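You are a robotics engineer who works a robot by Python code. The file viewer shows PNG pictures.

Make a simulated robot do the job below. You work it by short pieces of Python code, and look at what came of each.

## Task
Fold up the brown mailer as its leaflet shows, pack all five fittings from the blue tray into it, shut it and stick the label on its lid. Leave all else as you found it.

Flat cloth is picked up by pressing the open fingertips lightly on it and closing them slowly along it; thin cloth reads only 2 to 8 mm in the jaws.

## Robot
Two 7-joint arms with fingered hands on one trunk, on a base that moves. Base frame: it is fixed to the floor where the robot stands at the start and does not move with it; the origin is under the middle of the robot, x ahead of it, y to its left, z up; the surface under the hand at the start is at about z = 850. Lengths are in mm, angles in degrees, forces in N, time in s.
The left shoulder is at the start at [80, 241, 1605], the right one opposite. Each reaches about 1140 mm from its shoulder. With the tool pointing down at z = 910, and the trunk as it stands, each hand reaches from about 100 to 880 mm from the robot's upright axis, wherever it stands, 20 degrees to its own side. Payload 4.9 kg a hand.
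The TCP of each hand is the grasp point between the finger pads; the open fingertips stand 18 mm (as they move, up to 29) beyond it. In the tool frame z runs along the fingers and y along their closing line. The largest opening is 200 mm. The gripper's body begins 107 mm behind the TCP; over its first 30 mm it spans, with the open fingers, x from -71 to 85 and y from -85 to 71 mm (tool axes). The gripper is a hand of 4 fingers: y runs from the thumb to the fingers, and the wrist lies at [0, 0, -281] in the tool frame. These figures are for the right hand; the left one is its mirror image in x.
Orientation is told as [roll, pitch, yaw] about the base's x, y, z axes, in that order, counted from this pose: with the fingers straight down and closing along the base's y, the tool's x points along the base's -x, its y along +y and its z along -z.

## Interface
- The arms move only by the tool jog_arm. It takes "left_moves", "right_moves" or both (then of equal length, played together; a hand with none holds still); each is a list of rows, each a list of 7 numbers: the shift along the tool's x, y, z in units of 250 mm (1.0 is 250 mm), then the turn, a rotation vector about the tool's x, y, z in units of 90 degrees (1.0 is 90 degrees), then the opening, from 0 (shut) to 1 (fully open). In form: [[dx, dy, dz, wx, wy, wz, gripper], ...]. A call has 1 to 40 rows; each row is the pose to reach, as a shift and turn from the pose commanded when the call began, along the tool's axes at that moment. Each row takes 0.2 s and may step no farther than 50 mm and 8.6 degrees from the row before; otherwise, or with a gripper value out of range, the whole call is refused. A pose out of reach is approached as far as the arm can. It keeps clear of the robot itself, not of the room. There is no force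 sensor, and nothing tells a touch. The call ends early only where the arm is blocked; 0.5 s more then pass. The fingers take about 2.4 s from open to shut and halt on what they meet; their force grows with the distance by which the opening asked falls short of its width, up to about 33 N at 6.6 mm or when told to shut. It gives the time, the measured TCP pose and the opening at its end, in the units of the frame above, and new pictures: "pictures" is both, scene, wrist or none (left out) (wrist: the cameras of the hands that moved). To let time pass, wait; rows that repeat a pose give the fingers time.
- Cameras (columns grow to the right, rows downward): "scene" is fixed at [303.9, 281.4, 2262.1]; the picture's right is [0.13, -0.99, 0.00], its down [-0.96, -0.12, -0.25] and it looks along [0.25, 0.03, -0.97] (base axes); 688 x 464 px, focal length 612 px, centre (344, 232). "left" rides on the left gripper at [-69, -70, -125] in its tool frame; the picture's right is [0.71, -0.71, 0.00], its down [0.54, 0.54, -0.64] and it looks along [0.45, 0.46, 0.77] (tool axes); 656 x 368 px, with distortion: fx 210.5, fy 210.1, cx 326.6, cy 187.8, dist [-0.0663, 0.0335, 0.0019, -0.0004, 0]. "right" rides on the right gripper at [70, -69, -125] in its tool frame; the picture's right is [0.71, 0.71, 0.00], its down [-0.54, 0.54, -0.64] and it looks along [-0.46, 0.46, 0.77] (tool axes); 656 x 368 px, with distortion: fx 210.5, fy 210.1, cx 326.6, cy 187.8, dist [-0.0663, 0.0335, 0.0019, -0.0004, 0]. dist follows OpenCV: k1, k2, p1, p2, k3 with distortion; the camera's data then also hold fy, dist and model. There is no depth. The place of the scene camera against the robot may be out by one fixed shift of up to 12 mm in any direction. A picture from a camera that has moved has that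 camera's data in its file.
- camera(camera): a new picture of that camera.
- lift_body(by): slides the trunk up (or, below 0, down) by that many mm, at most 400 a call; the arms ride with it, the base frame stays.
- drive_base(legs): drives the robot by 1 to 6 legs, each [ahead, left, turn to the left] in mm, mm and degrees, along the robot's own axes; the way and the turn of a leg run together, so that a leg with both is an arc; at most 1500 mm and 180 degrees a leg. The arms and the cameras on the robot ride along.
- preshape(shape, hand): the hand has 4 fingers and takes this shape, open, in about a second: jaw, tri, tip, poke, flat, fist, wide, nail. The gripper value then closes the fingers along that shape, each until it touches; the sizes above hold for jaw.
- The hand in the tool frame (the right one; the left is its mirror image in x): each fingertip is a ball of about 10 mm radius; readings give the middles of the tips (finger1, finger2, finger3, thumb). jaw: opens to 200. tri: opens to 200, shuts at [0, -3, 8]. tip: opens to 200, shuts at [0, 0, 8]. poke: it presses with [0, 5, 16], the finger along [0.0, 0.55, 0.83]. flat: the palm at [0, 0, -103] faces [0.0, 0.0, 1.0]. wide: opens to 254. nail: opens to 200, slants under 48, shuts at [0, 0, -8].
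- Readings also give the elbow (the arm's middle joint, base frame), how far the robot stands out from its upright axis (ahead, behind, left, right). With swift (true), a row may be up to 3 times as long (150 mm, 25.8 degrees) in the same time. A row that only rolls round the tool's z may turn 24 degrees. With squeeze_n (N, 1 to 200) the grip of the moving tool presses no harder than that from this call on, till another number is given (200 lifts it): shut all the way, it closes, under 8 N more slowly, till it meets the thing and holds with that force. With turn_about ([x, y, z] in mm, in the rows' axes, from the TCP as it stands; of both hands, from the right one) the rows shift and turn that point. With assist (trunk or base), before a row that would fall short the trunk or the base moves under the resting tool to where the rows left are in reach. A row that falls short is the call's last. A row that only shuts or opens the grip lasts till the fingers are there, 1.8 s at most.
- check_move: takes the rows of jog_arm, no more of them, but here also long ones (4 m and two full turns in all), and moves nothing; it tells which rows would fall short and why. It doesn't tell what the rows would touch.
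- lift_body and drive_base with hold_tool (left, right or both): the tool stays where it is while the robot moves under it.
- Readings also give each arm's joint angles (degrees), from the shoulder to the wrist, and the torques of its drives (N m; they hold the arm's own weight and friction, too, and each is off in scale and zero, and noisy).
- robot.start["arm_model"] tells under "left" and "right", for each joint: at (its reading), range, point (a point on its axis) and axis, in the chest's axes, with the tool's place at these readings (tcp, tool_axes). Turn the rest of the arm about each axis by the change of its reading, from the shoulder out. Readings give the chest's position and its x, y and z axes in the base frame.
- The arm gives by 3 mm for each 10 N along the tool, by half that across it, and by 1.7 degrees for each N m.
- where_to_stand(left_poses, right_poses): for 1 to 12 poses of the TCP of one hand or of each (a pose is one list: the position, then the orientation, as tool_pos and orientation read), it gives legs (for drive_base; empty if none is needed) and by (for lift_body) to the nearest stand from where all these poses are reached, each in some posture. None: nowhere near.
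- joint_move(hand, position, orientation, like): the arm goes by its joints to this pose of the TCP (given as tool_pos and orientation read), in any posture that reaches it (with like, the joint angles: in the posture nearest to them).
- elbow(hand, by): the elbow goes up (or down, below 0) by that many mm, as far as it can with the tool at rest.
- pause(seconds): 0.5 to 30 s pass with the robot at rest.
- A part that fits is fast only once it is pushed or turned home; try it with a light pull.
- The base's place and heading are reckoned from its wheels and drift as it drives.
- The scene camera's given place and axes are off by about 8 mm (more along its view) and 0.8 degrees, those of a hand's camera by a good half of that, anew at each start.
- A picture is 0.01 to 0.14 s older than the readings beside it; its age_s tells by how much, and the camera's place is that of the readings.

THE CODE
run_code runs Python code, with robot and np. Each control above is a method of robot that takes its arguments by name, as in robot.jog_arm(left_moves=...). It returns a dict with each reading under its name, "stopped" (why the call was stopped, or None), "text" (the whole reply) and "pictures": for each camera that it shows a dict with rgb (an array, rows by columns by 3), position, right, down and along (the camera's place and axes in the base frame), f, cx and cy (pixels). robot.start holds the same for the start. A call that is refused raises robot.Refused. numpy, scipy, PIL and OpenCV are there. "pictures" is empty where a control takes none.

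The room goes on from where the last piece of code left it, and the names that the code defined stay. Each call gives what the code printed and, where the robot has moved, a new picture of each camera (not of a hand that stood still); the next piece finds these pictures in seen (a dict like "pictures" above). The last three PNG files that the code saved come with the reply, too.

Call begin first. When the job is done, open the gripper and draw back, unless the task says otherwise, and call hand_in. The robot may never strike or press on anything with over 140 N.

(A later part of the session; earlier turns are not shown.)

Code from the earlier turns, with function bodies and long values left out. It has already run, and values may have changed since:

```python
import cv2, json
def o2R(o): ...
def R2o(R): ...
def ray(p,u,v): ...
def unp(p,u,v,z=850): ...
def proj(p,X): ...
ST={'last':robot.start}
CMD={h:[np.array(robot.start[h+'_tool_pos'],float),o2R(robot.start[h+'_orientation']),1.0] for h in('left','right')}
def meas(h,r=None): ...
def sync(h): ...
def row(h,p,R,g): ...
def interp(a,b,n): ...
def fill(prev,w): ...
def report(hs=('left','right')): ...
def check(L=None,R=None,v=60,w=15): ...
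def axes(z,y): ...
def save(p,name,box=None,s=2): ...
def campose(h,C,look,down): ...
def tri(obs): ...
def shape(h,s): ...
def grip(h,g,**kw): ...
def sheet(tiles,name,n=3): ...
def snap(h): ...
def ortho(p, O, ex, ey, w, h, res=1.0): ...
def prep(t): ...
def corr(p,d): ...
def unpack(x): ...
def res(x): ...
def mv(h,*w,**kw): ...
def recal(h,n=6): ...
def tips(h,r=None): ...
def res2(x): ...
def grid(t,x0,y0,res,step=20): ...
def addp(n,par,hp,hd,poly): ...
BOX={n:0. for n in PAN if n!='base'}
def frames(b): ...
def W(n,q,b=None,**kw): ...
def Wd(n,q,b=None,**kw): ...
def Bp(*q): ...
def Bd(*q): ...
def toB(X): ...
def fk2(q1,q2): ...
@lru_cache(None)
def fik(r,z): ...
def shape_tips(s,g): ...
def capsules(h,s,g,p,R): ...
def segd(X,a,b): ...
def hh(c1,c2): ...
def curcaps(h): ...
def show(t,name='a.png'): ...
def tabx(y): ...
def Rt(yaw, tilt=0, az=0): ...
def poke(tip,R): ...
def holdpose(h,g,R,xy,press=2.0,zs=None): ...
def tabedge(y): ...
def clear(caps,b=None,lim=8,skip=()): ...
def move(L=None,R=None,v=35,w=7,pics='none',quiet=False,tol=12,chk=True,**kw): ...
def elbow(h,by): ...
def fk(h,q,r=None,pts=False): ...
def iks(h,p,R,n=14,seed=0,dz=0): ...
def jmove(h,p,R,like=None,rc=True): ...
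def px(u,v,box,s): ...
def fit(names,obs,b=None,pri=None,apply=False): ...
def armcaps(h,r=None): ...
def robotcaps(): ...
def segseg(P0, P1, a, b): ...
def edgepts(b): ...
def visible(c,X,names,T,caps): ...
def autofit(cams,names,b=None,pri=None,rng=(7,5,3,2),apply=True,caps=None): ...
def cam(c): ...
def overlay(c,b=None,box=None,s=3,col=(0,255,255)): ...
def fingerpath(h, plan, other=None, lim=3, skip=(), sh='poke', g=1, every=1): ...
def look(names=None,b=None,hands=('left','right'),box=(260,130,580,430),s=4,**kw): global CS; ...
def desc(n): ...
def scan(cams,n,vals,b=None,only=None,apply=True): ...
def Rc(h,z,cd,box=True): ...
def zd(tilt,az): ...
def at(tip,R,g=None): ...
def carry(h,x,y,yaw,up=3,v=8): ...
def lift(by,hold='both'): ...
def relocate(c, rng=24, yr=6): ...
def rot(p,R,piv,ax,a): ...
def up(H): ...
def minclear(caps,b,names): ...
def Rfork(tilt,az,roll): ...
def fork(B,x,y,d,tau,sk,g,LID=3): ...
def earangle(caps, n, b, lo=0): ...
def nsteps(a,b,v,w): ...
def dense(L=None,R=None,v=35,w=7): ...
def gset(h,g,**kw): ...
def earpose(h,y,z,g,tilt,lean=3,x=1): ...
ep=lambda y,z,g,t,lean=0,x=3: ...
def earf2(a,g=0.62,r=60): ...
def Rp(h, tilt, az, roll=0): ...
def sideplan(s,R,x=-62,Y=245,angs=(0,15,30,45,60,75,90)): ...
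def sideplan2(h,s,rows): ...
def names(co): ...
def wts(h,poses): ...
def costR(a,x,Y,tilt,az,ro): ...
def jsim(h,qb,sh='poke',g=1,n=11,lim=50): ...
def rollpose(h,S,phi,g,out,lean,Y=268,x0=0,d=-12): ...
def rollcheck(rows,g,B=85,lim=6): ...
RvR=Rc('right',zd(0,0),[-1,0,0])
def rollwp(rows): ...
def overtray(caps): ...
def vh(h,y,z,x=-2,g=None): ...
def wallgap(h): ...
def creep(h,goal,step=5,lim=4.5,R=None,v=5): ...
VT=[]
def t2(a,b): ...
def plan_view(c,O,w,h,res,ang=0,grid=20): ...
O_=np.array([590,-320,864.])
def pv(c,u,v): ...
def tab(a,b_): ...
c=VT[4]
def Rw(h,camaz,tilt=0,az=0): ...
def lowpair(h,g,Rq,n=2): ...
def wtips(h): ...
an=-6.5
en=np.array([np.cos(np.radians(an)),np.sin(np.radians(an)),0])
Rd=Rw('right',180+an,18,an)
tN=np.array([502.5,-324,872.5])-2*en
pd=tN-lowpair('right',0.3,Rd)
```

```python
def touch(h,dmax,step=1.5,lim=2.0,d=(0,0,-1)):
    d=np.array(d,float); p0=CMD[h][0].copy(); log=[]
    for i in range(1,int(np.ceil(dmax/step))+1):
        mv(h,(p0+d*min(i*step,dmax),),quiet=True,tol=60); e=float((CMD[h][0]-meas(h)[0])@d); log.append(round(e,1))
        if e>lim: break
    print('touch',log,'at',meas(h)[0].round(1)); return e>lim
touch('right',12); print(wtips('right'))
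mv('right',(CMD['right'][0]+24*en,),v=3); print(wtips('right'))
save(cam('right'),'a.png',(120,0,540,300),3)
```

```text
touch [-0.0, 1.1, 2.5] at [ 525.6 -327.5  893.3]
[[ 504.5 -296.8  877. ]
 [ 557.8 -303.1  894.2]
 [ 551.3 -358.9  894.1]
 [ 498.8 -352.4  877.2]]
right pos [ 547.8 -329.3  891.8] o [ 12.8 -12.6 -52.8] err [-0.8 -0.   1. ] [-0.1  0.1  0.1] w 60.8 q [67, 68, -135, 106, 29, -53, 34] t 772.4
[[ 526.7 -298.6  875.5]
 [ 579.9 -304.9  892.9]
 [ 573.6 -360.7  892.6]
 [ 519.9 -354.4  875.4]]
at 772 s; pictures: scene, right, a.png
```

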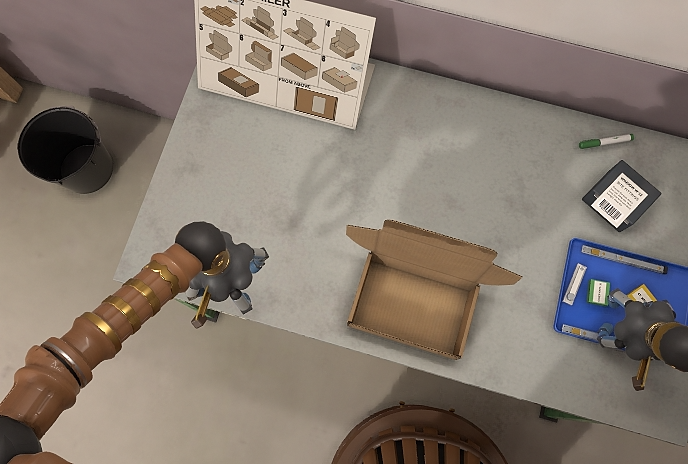

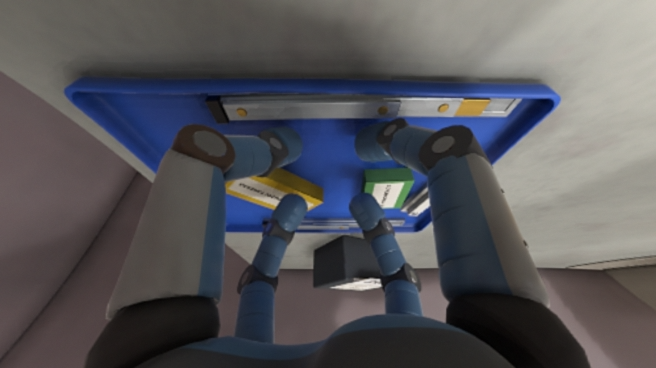

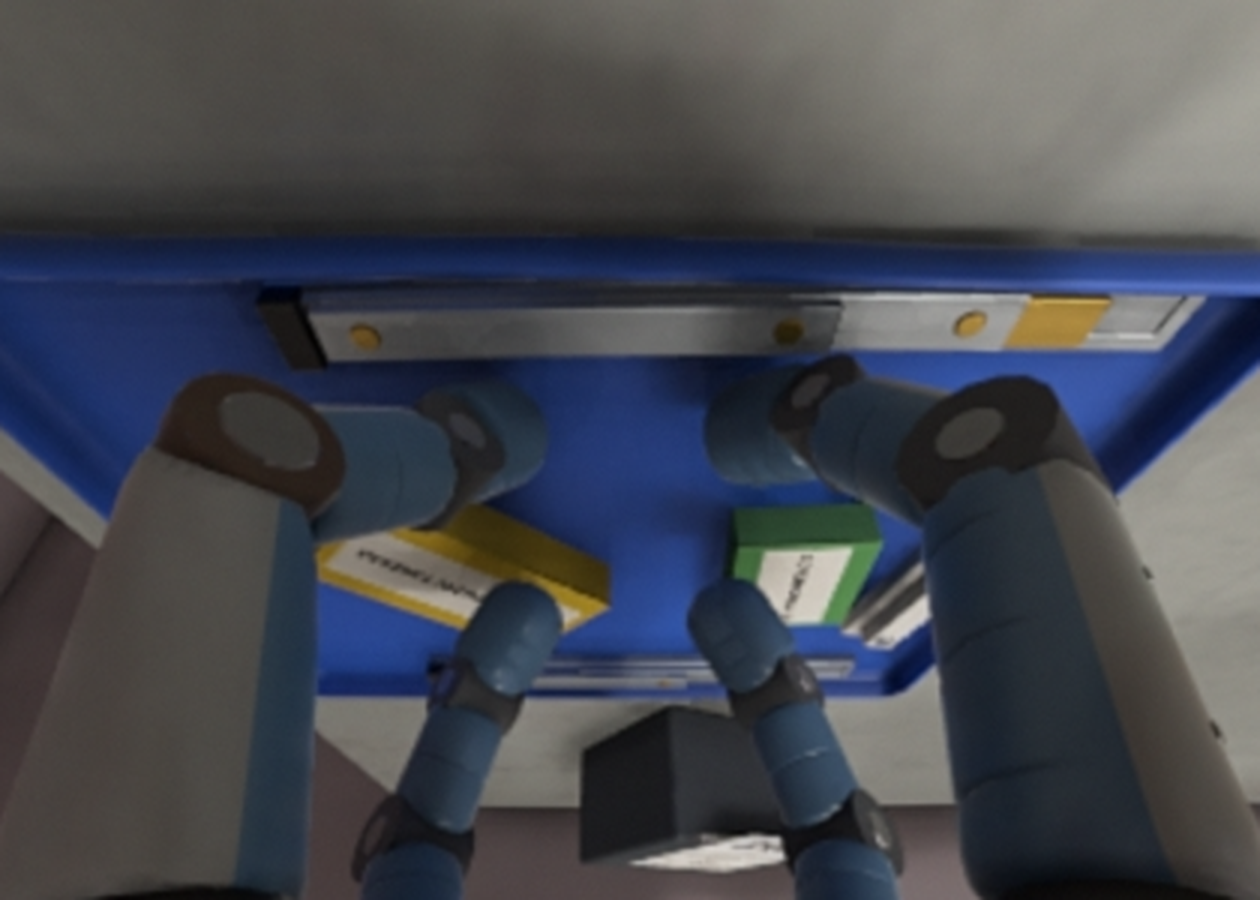

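```python
mv('right',(CMD['right'][0]+[0,0,6],),(pd+[0,0,8]+1.0*en,),v=8)
touch('right',12,lim=3.4); print(wtips('right'))
mv('right',(CMD['right'][0]+12*en,),v=3); print(wtips('right'))
save(cam('right'),'a.png',(120,0,540,300),3)
```

```text
right pos [ 526.7 -325.5  896.4] o [ 12.8 -12.6 -52.8] err [ 0.9  1.2 -0.4] [-0.1  0.1  0.1] w 60.8 q [69, 68, -137, 110, 27, -55, 36] t 773.7
touch [0.1, 0.9, 1.1, 2.4, 3.9] at [ 524.6 -326.8  893.2]
[[ 503.8 -296.8  876.8]
 [ 556.7 -302.3  894.1]
 [ 550.4 -358.2  894.1]
 [ 498.7 -352.   877.7]]
right pos [ 536.7 -326.9  890.2] o [ 12.6 -12.6 -52.8] err [-1.   1.1  0.9] [-0.2  0.3  0.1] w 59.2 q [67, 68, -136, 108, 28, -54, 35] t 777.2
[[ 516.7 -296.1  873.3]
 [ 568.9 -302.5  891.1]
 [ 562.4 -358.3  891. ]
 [ 508.5 -353.   873.6]]
at 777 s; pictures: scene, right, a.png
```

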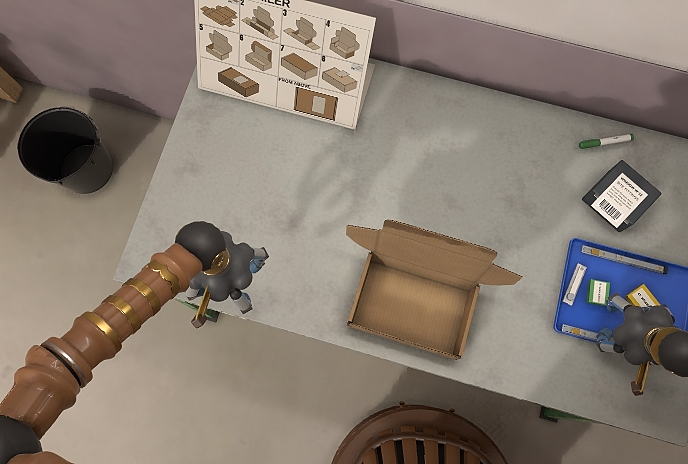

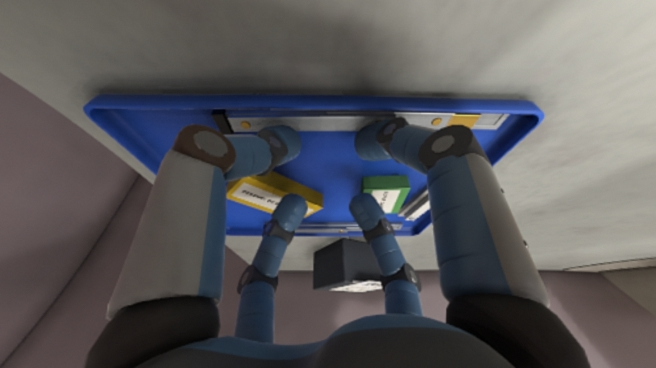

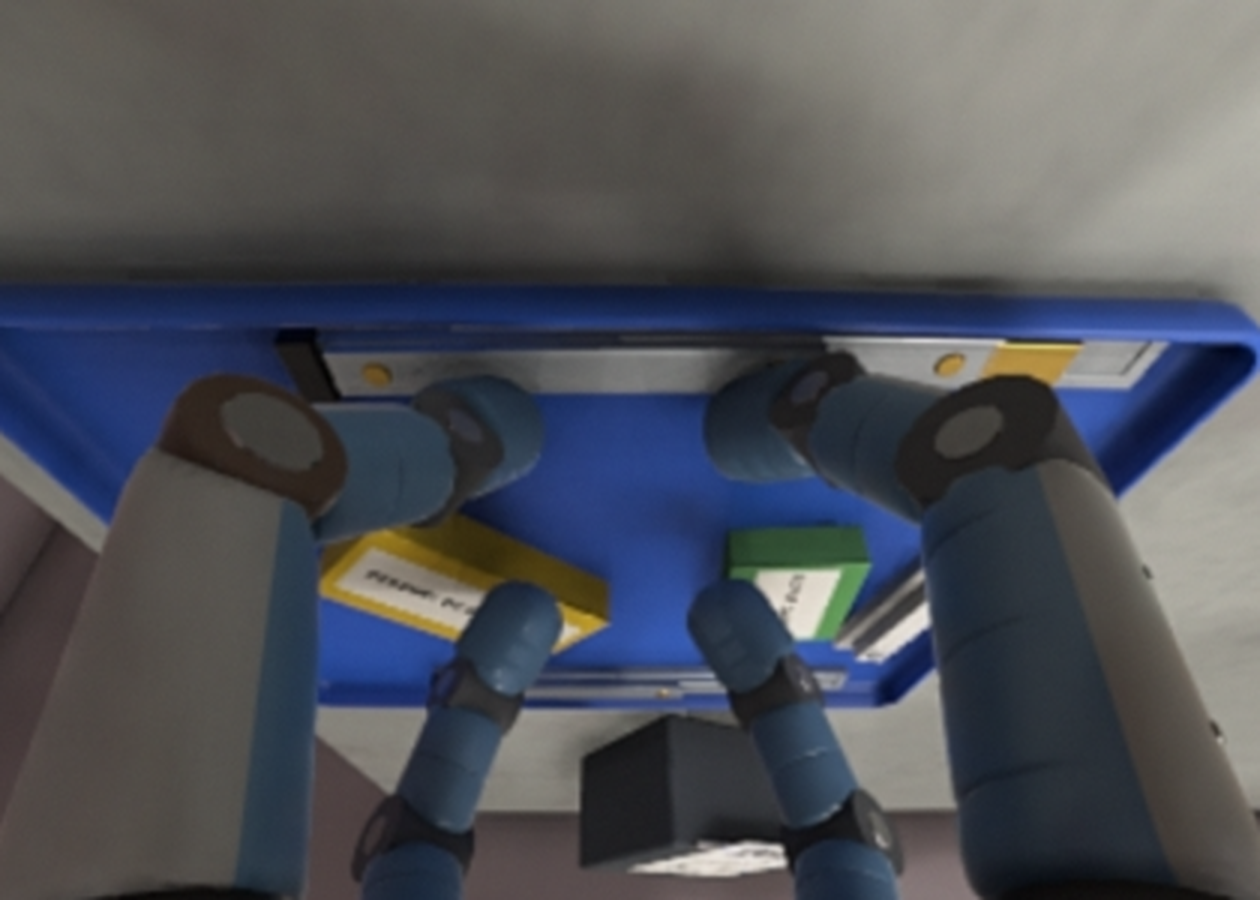

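```python
mv('right',(CMD['right'][0]+[0,0,30],),v=10)
for g in (0,0.3,0.5,0.7,0.85,1):
    P_=fik(round(10+100*g,1),8.0); print(g,np.round(P_).tolist(),'slope',round(np.degrees(np.arctan2(P_[2,0]-P_[3,0],P_[3,1]-P_[2,1]))))
gset('right',1); gset('right',1)
Rd=Rw('right',180+an,5,an); tN=np.array([505,-299,876.])
pd=tN-lowpair('right',1,Rd)
mv('right',(pd+[0,0,25],Rd),v=15); print(wtips('right'))
c=cam('right'); show(plan_view(c,O_,1100,960,1/3),'a.png')
```

```text
right pos [ 536.6 -328.   920.2] o [ 12.8 -12.6 -52.9] err [-1.1  0.   0.9] [-0.1  0.1  0. ] w 60.9 q [68, 70, -135, 112, 30, -56, 35] t 778.4
0 [[56.0, -104.0], [48.0, -44.0], [27.0, -9.0], [10.0, 8.0]] slope 46
0.3 [[56.0, -104.0], [73.0, -45.0], [58.0, -8.0], [40.0, 8.0]] slope 49
0.5 [[56.0, -104.0], [84.0, -50.0], [76.0, -10.0], [60.0, 8.0]] slope 41
0.7 [[56.0, -104.0], [91.0, -54.0], [91.0, -13.0], [80.0, 8.0]] slope 27
0.85 [[56.0, -104.0], [93.0, -55.0], [100.0, -15.0], [95.0, 8.0]] slope 12
1 [[56.0, -104.0], [90.0, -53.0], [105.0, -15.0], [110.0, 8.0]] slope -12
right tips [[110, 1, 8], [0, 109, 9], [-110, 0, 9], [0, -110, 8]]
right tips [[110, 1, 8], [0, 109, 9], [-110, 0, 9], [0, -110, 8]]
right pos [ 581.9 -308.4  916.7] o [  3.4  -3.6 -51.7] err [ 0.6 -0.7  1. ] [-0.1  0.1 -0.1] w 199.7 q [56, 73, -129, 99, 57, -55, 23] t 782.4
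[[ 515.1 -222.1  901.4]
 [ 667.7 -240.5  914. ]
 [ 649.5 -393.9  915.4]
 [ 496.6 -377.1  902. ]]
at 782 s; pictures: scene, right, a.png
```

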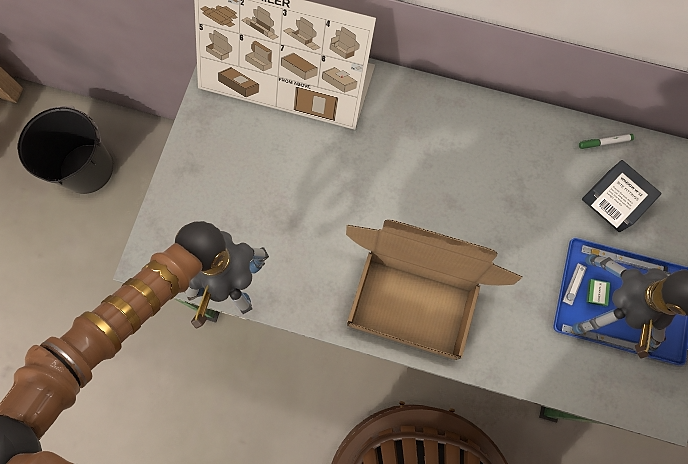

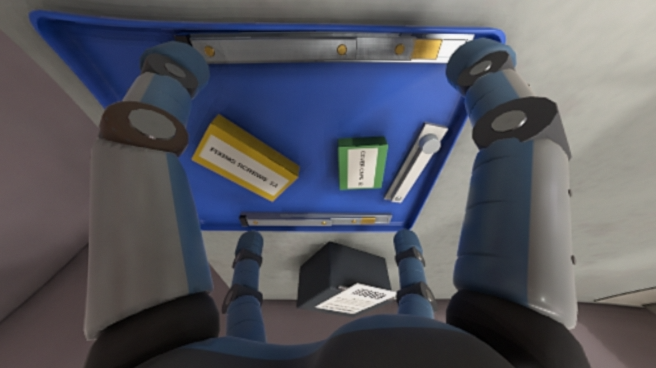

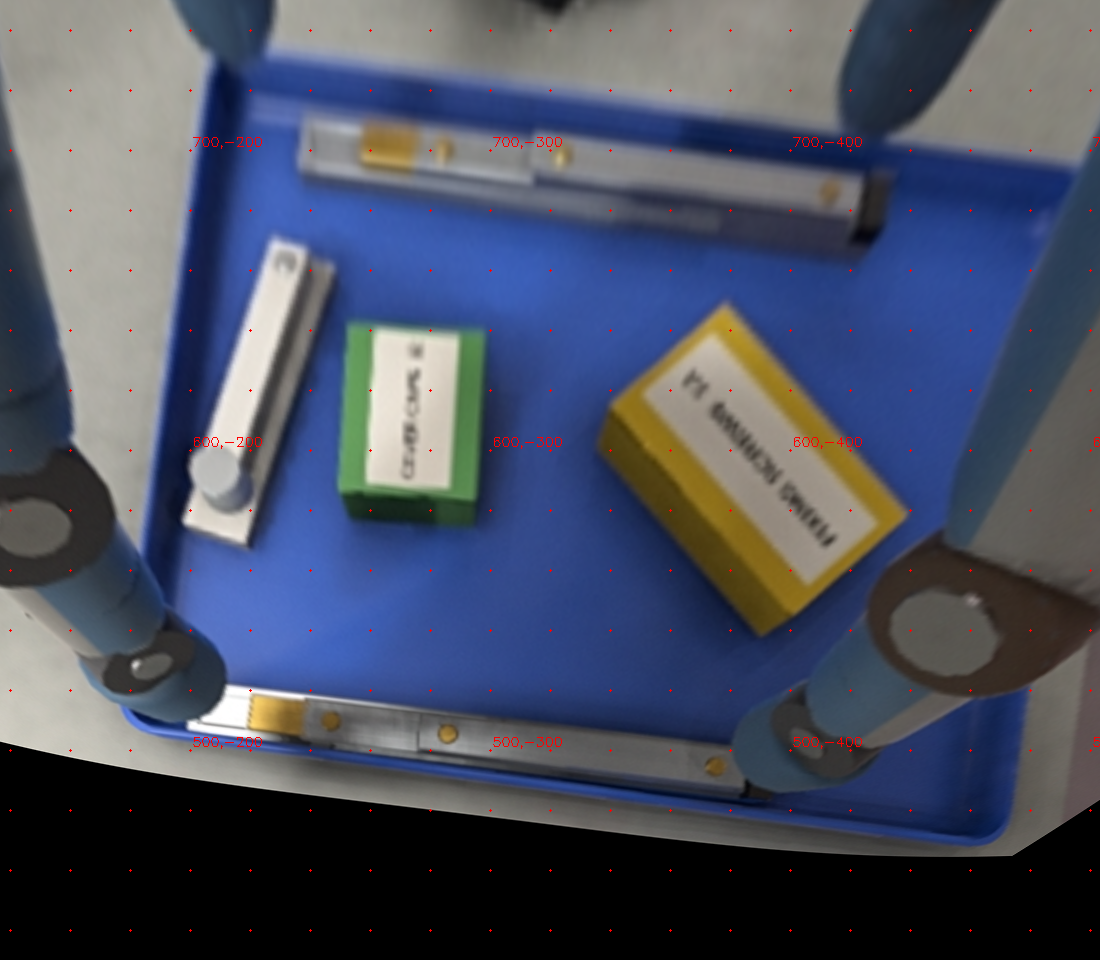

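```python
mv('right',(pd+[0,0,5],),v=8)
touch('right',16,lim=2.8); print(wtips('right'))
mv('right',(CMD['right'][0]+14*en,),v=3); print(wtips('right'))
c=cam('right'); show(plan_view(c,O_,1100,960,1/3),'a.png')
```

```text
right pos [ 582.2 -307.8  896.9] o [  3.4  -3.6 -51.7] err [ 0.9 -0.1  1.2] [-0.1  0.1 -0.1] w 199.7 q [55, 71, -130, 97, 56, -54, 22] t 783.4
touch [0.1, 0.3, 0.3, -0.2, -0.1, 1.1, 2.5, 3.1] at [ 581.7 -308.3  886.8]
[[ 514.7 -222.1  871.5]
 [ 667.4 -240.3  882.5]
 [ 649.4 -393.7  885.5]
 [ 496.3 -377.2  873.6]]
right pos [ 593.9 -309.   885.9] o [  2.4  -3.4 -51.7] err [-1.3  0.3  2.2] [-0.6  1.  -0.2] w 199.6 q [53, 70, -129, 93, 58, -54, 20] t 788.6
[[ 527.  -222.7  870.9]
 [ 679.7 -241.2  881.3]
 [ 661.4 -394.6  884.3]
 [ 507.9 -378.4  873.8]]
at 789 s; pictures: scene, right, a.png
```

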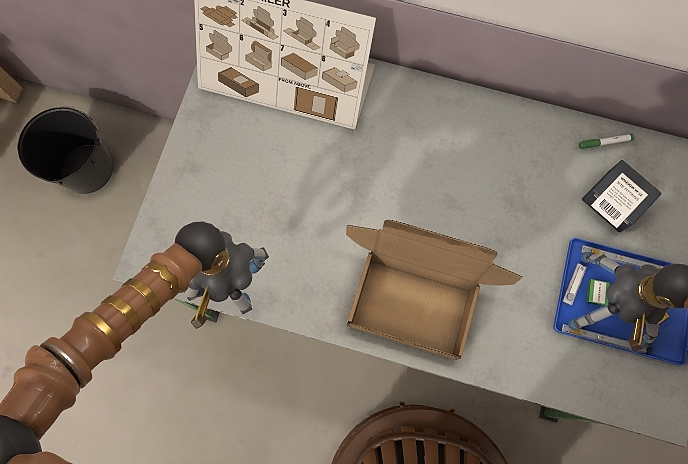

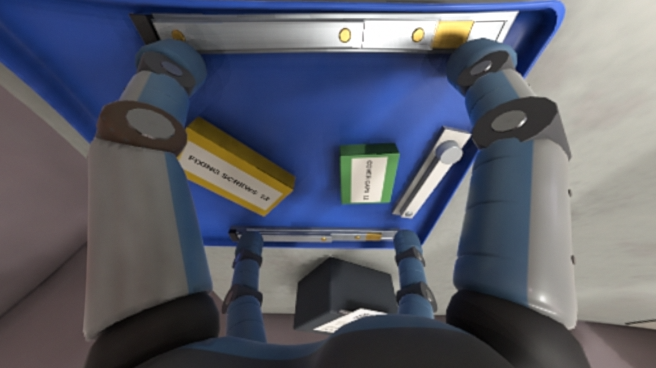

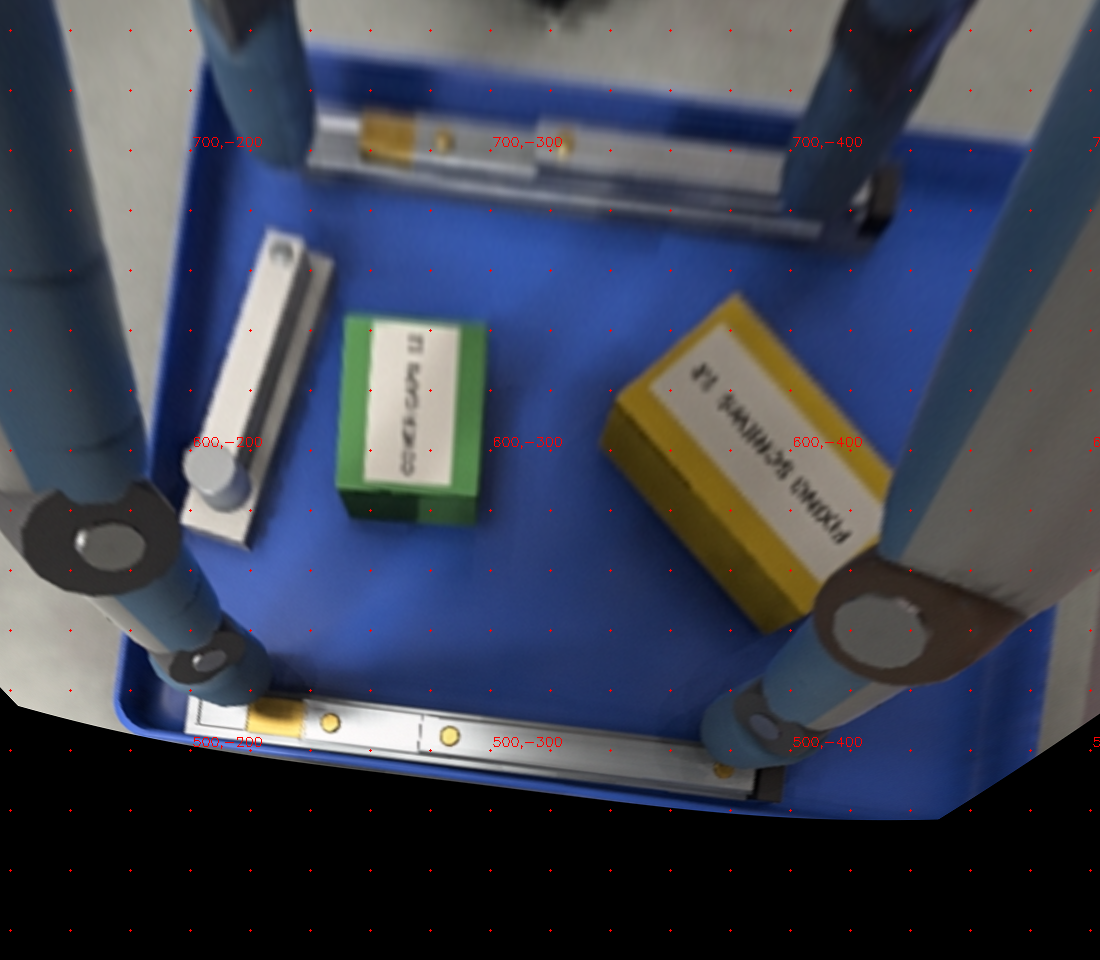

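```python
mv('right',(CMD['right'][0]+[0,0,50],),v=12)
shape('right','poke')
aS=-6.6; eS=np.array([-np.sin(np.radians(aS)),np.cos(np.radians(aS)),0]); nS=np.array([np.cos(np.radians(aS)),np.sin(np.radians(aS)),0])  # along (to the left), across (away)
endN=np.array([492.5,-397.5,0]); Rk=o2R([0,0,aS-20])
t_=endN-19*eS+5*nS+[0,0,867]
mv('right',poke(t_+[0,0,50],Rk),poke(t_+[0,0,18],Rk),v=20)
c=cam('right'); show(plan_view(c,O_,1100,960,1/3),'a.png'); print(wtips('right'))
```

```text
right pos [ 596.  -309.3  934.4] o [  3.6  -3.4 -51.8] err [ 0.8 -0.   0.7] [ 0.1  0.  -0.2] w 199.6 q [55, 74, -127, 99, 59, -56, 21] t 790.1
right pos [ 495.8 -416.9  891.5] o [ -0.1  -0.1 -26.4] err [ 0.5  0.  -1.7] [-0.1 -0.   0.2] w 0.2 q [70, 74, -134, 101, 60, -53, -16] t 794.2
[[ 465.6 -401.4  931. ]
 [ 511.3 -386.7  929.2]
 [ 526.8 -432.6  929.9]
 [ 495.4 -416.8  883.6]]
at 794 s; pictures: scene, right, a.png
```

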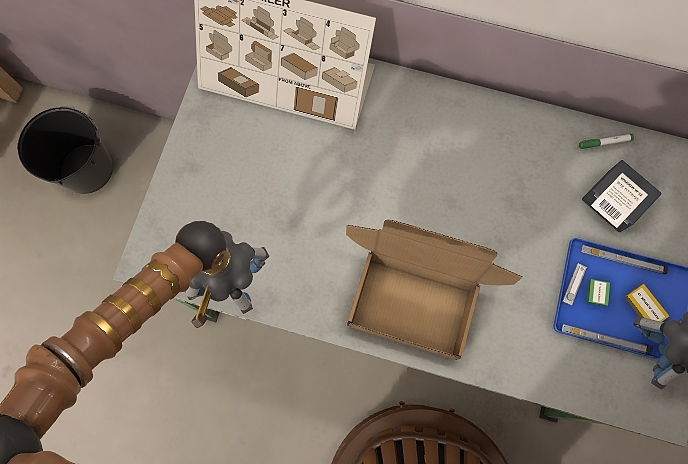

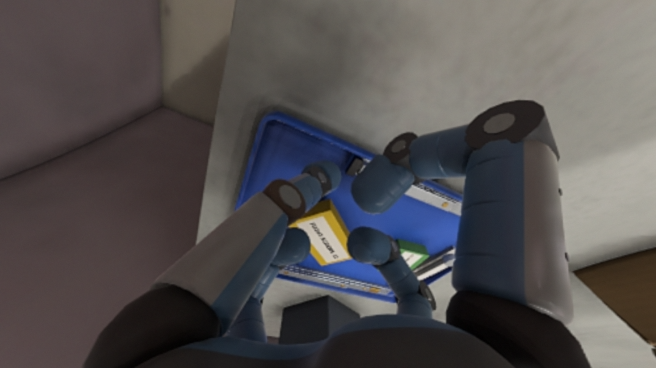

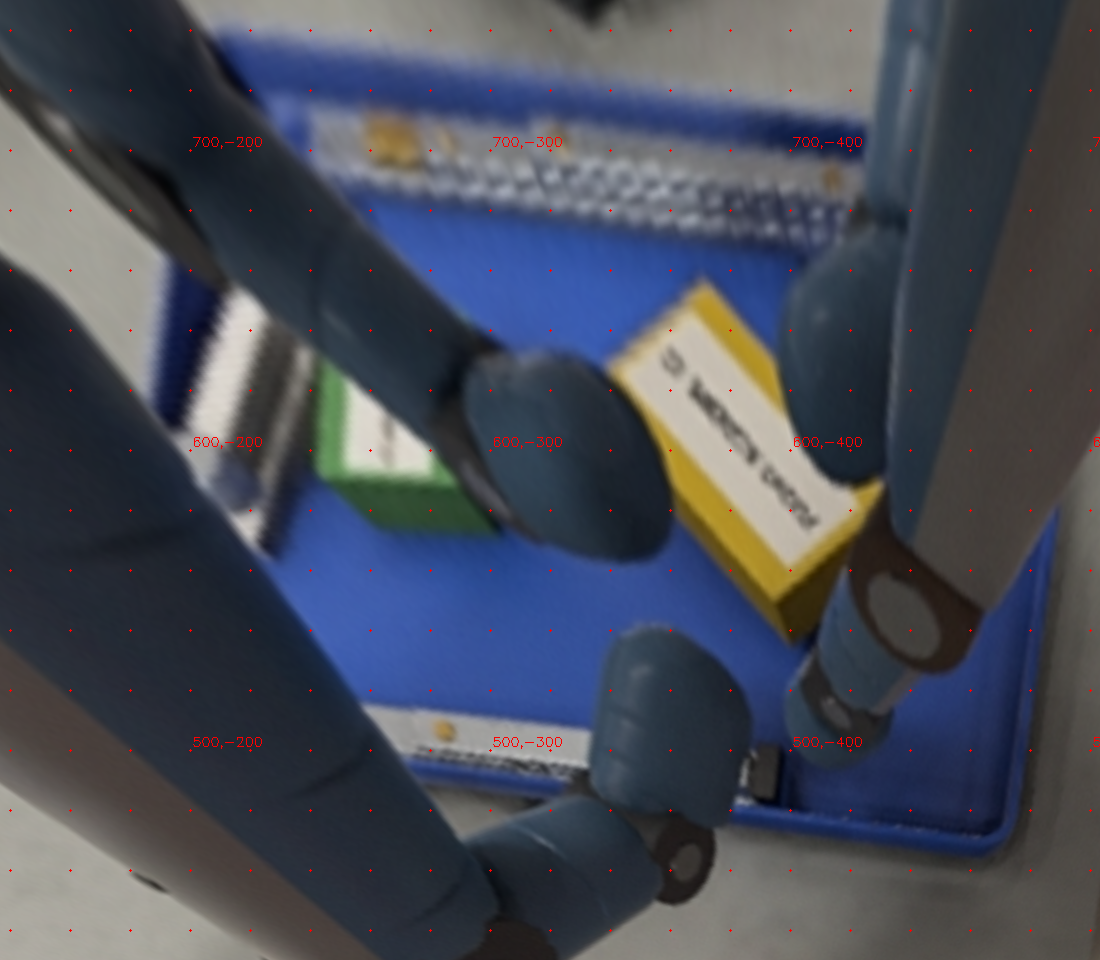

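```python
mv('right',poke(t_+[0,0,2],Rk),v=6)
touch('right',9,lim=2.0); zf=wtips('right')[3,2]; print('floor contact, tip z',zf)
t1=endN-12*eS+1*nS; t1[2]=zf+1.8
mv('right',poke(t_*[1,1,0]+[0,0,zf+1.8],Rk),poke(t1,Rk),v=3)
t2_=t1+12*eS+14*nS
mv('right',poke(t1+2*eS,Rk),poke(t2_,Rk),v=2.5)
c=cam('right'); show(plan_view(c,O_,1100,960,1/3),'a.png'); print(wtips('right')[3])
```

```text
right pos [ 495.9 -416.6  876.6] o [ -0.1  -0.1 -26.4] err [ 0.6  0.3 -0.6] [-0.1 -0.   0.2] w 0.2 q [72, 70, -132, 99, 58, -55, -19] t 795.0
touch [0.9, 0.5, -0.5, 0.6, 3.1] at [ 494.2 -417.4  872.8]
floor contact, tip z 865.5
right pos [ 492.7 -409.5  874.4] o [ -0.2  -0.1 -26.6] err [ 0.6  0.  -1.1] [-0.2  0.  -0. ] w 0.2 q [72, 69, -132, 99, 57, -56, -18] t 798.9
right pos [ 508.  -398.7  875.9] o [ -0.2  -0.1 -26.4] err [0.6 0.5 0.4] [-0.2 -0.   0.2] w 0.2 q [70, 68, -131, 98, 57, -56, -18] t 800.8
[ 508.  -398.6  868.3]
at 801 s; pictures: scene, right, a.png
```

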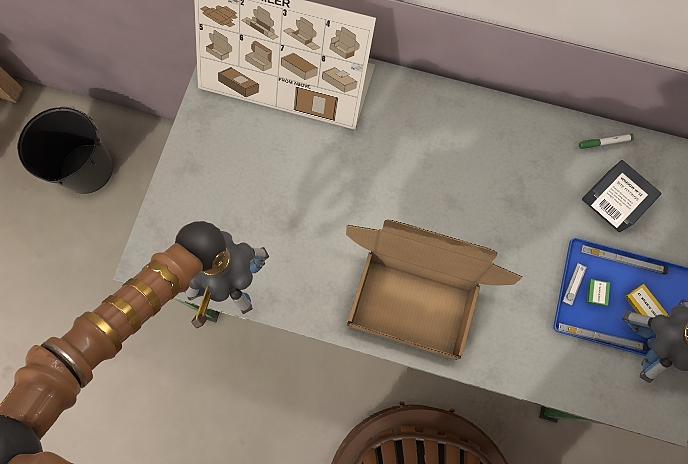

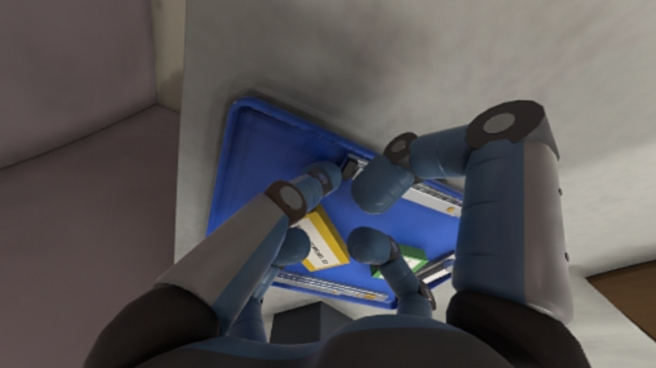

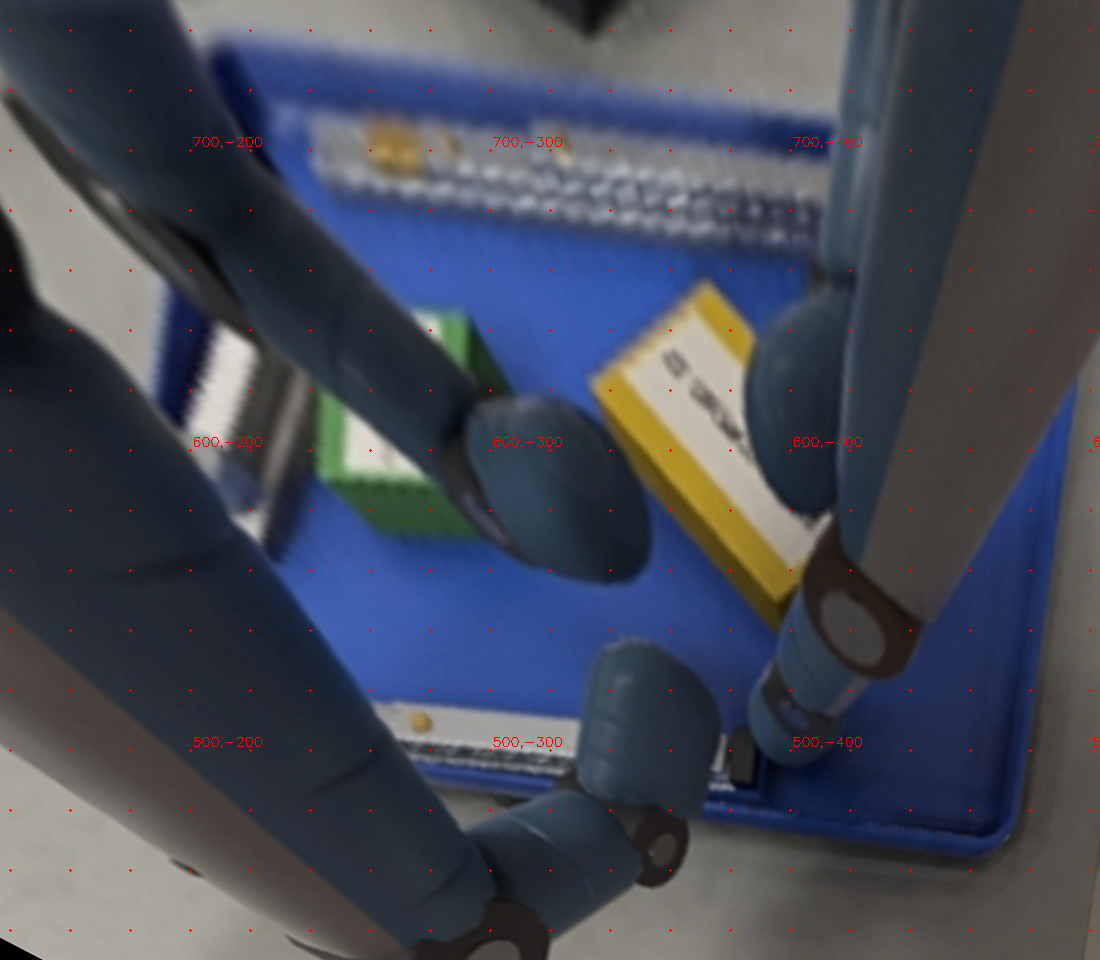

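```python
Z=lambda z: np.array([0,0,z])
e1=endN+8*eS   # new end, measured from the old centre line
ta=e1-15*eS+1.5*nS+Z(zf+.6)
mv('right',poke(t2_-5*eS,Rk),poke(ta,Rk),poke(ta+4*eS,Rk),poke(ta+18*eS+17*nS,Rk),v=2.5)
c=cam('right'); show(plan_view(c,O_,1100,960,1/3),'a.png'); print(wtips('right')[3])
c=cam('scene'); save(c,'b.png',(540,220,688,380),6)
```

```text
right pos [ 512.4 -390.3  874.2] o [ -0.2  -0.1 -26.4] err [ 0.3 -1.6 -0.1] [-0.2 -0.   0.2] w 0.2 q [69, 68, -130, 97, 57, -57, -17] t 805.1
[ 511.2 -392.4  865.9]
at 805 s; pictures: scene, right, a.png, b.png
```

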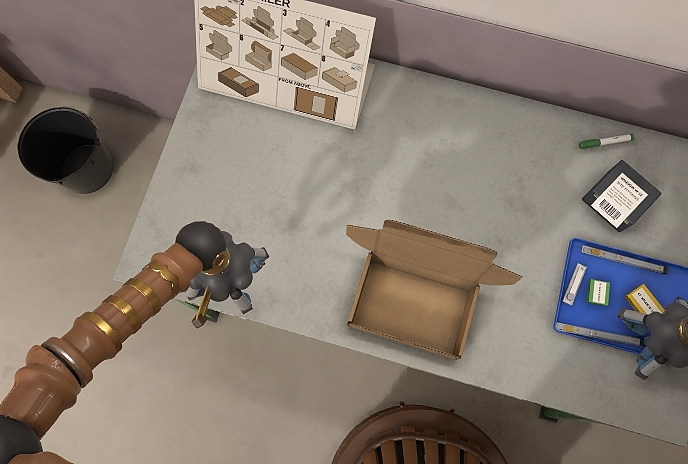

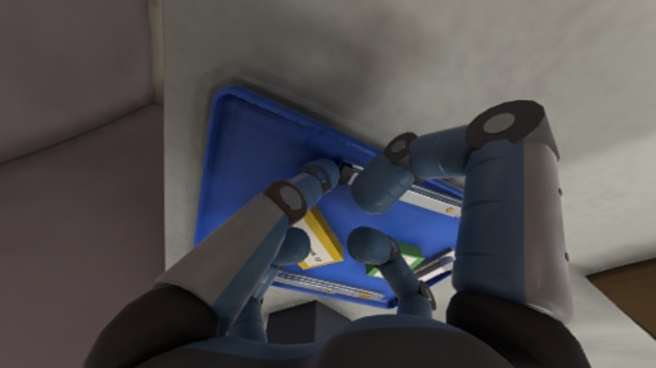

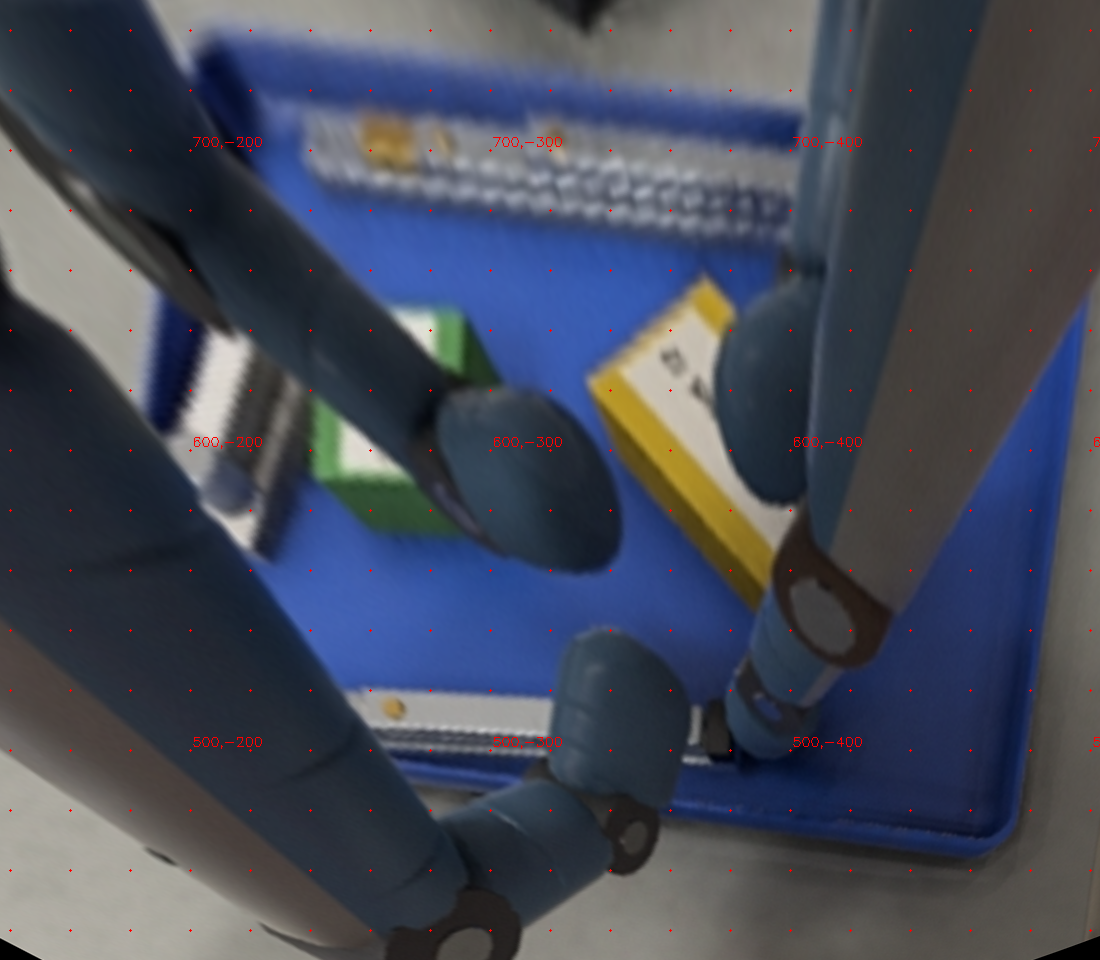

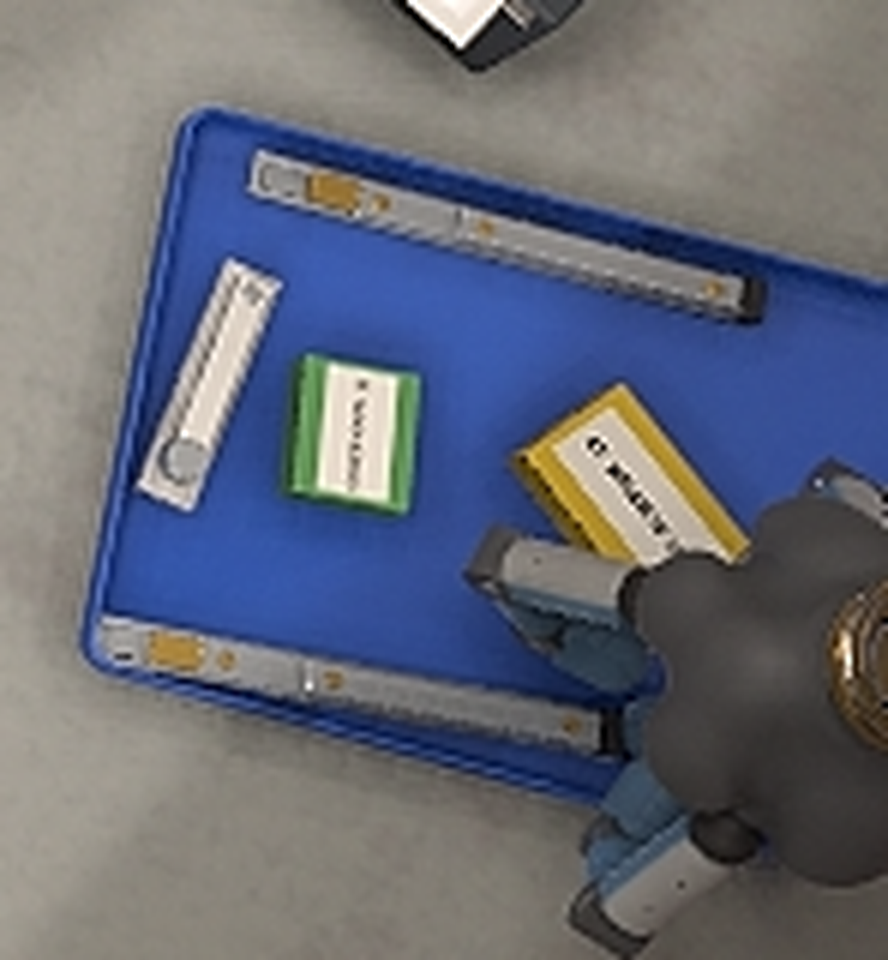

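```python
mv('right',poke(ta+10*eS+17*nS,Rk),poke(ta+10*eS+17*nS+Z(25),Rk),v=6)
def vpush(rimpt,n,gap,dist,Rq,zfl):
    # rimpt: point on the rim's inner edge; n: push direction
    a=rimpt*[1,1,0]+n*(gap/2+1); h0=np.sqrt(max(11.5**2-(gap/2-1)**2,0))
    mv('right',poke(a+Z(892),Rq),v=20,quiet=True); mv('right',poke(a+Z(864+h0+1.5),Rq),v=5)
    mv('right',poke(a+n*4+Z(864+h0-.5),Rq),poke(a+n*10+Z(max(zfl,864+h0-5)),Rq),poke(a+n*15+Z(zfl),Rq),poke(a+n*dist+Z(zfl),Rq),v=2.5)
    mv('right',poke(a+n*(dist-3)+Z(zfl+3),Rq),poke(a+n*(dist-3)+Z(900),Rq),v=10,quiet=True)
Rk2=o2R([0,0,aS-75])
vpush(endN+30*eS-11.5*nS,nS,15,26,Rk2,zf+1)
c=cam('right'); show(plan_view(c,O_,1100,960,1/3),'a.png')
c=cam('scene'); show(plan_view(c,O_,1100,960,1/3),'b.png')
```

```text
right pos [ 510.4 -397.4  899.5] o [ -0.1  -0.1 -26.4] err [-0.8 -0.8  0.2] [-0.1 -0.   0.2] w 0.2 q [71, 70, -129, 101, 58, -58, -17] t 806.8
right pos [ 493.6 -366.9  883.4] o [ -0.2   0.2 -81.6] err [0.6 0.5 0.2] [0.2 0.2 0. ] w 0.2 q [79, 57, -123, 102, 48, -70, 32] t 809.9
right pos [ 518.2 -370.2  877.7] o [ -0.2   0.1 -81.7] err [-0.6  0.1  3. ] [ 0.1  0.2 -0.1] w 0.2 q [76, 57, -121, 98, 50, -69, 31] t 813.0
at 814 s; pictures: scene, right, a.png, b.png
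```

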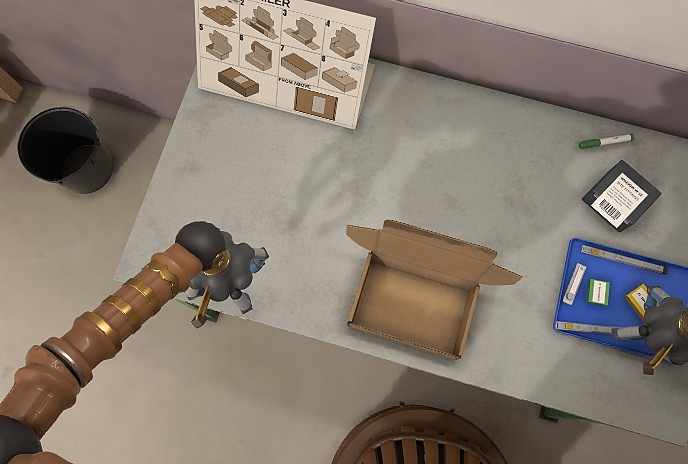

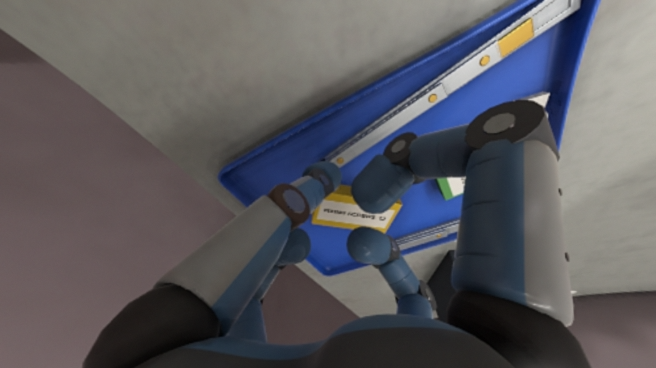

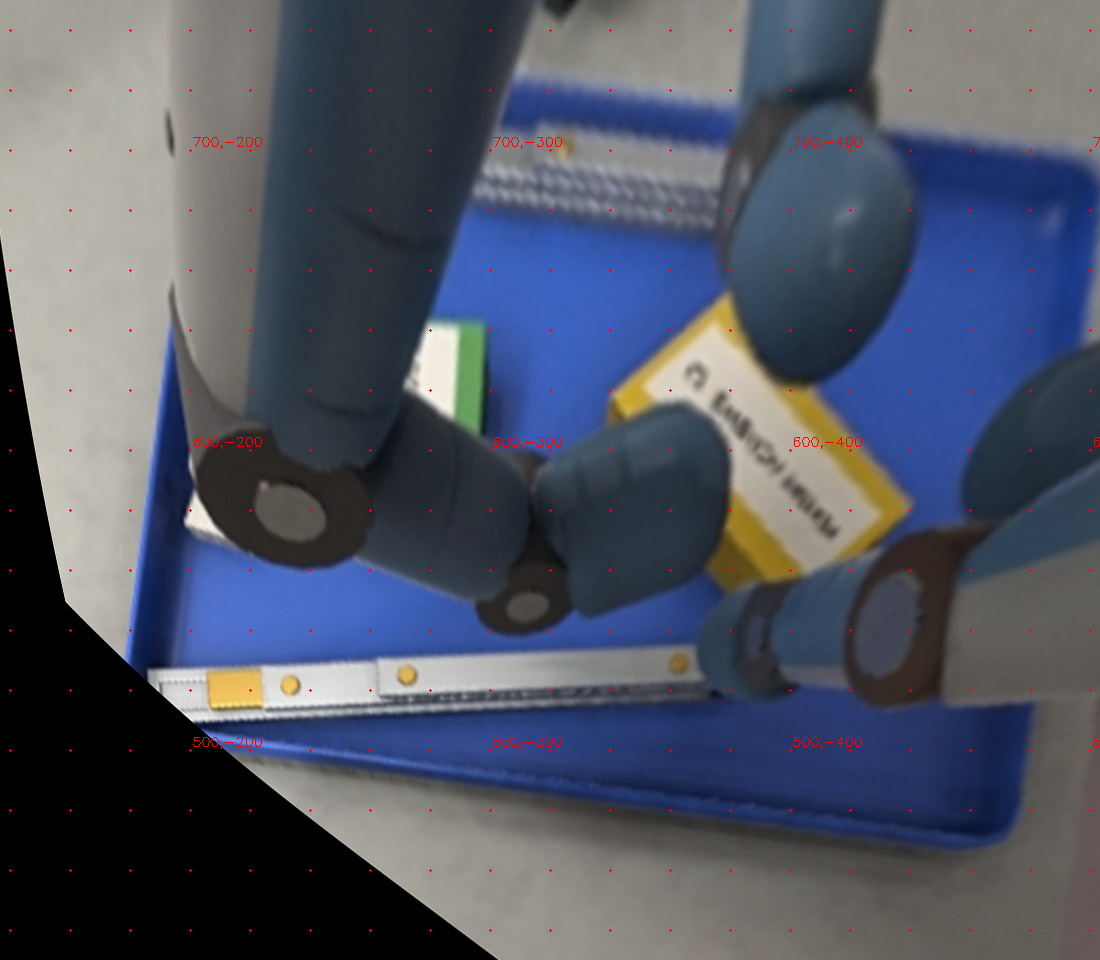

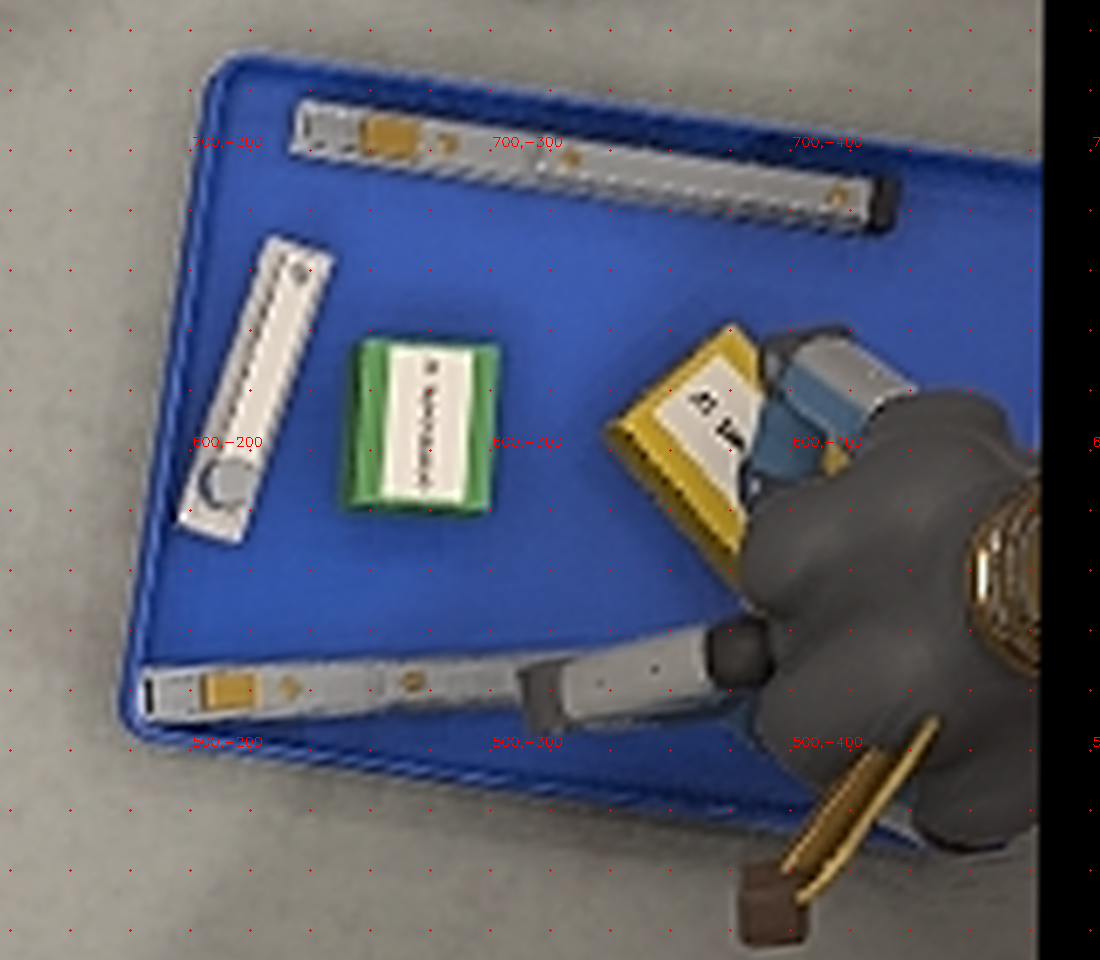

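```python
rim0=endN-11.5*nS
rp=rim0+eS*((-270+397)/eS[1])
a=rp+nS*9.5
mv('right',poke(a+Z(895),Rk2),v=20,quiet=True); mv('right',poke(a+Z(874),Rk2),v=5)
mv('right',poke(a+nS*2+Z(870),Rk2),poke(a+nS*5+Z(866),Rk2),poke(a+nS*8+Z(865),Rk2),poke(a+nS*17+Z(865),Rk2),v=2)
print(wtips('right')[3])
mv('right',poke(a+nS*14+Z(870),Rk2),poke(a+nS*14+Z(925),Rk2),v=10,quiet=True)
c=cam('right'); show(plan_view(c,O_,1100,960,1/3),'a.png')
```

```text
right pos [ 505.2 -267.9  882.9] o [ -0.3   0.  -81.6] err [-0.   2.4  0.7] [-0.   0.3  0. ] w 0.2 q [70, 52, -121, 102, 44, -75, 41] t 817.4
right pos [ 521.4 -270.7  873.9] o [ -0.3   0.  -81.6] err [-0.7  1.5  0.7] [-0.   0.3  0. ] w 0.2 q [68, 52, -120, 99, 46, -73, 40] t 820.5
[ 520.9 -270.4  866.3]
at 822 s; pictures: scene, right, a.png
```

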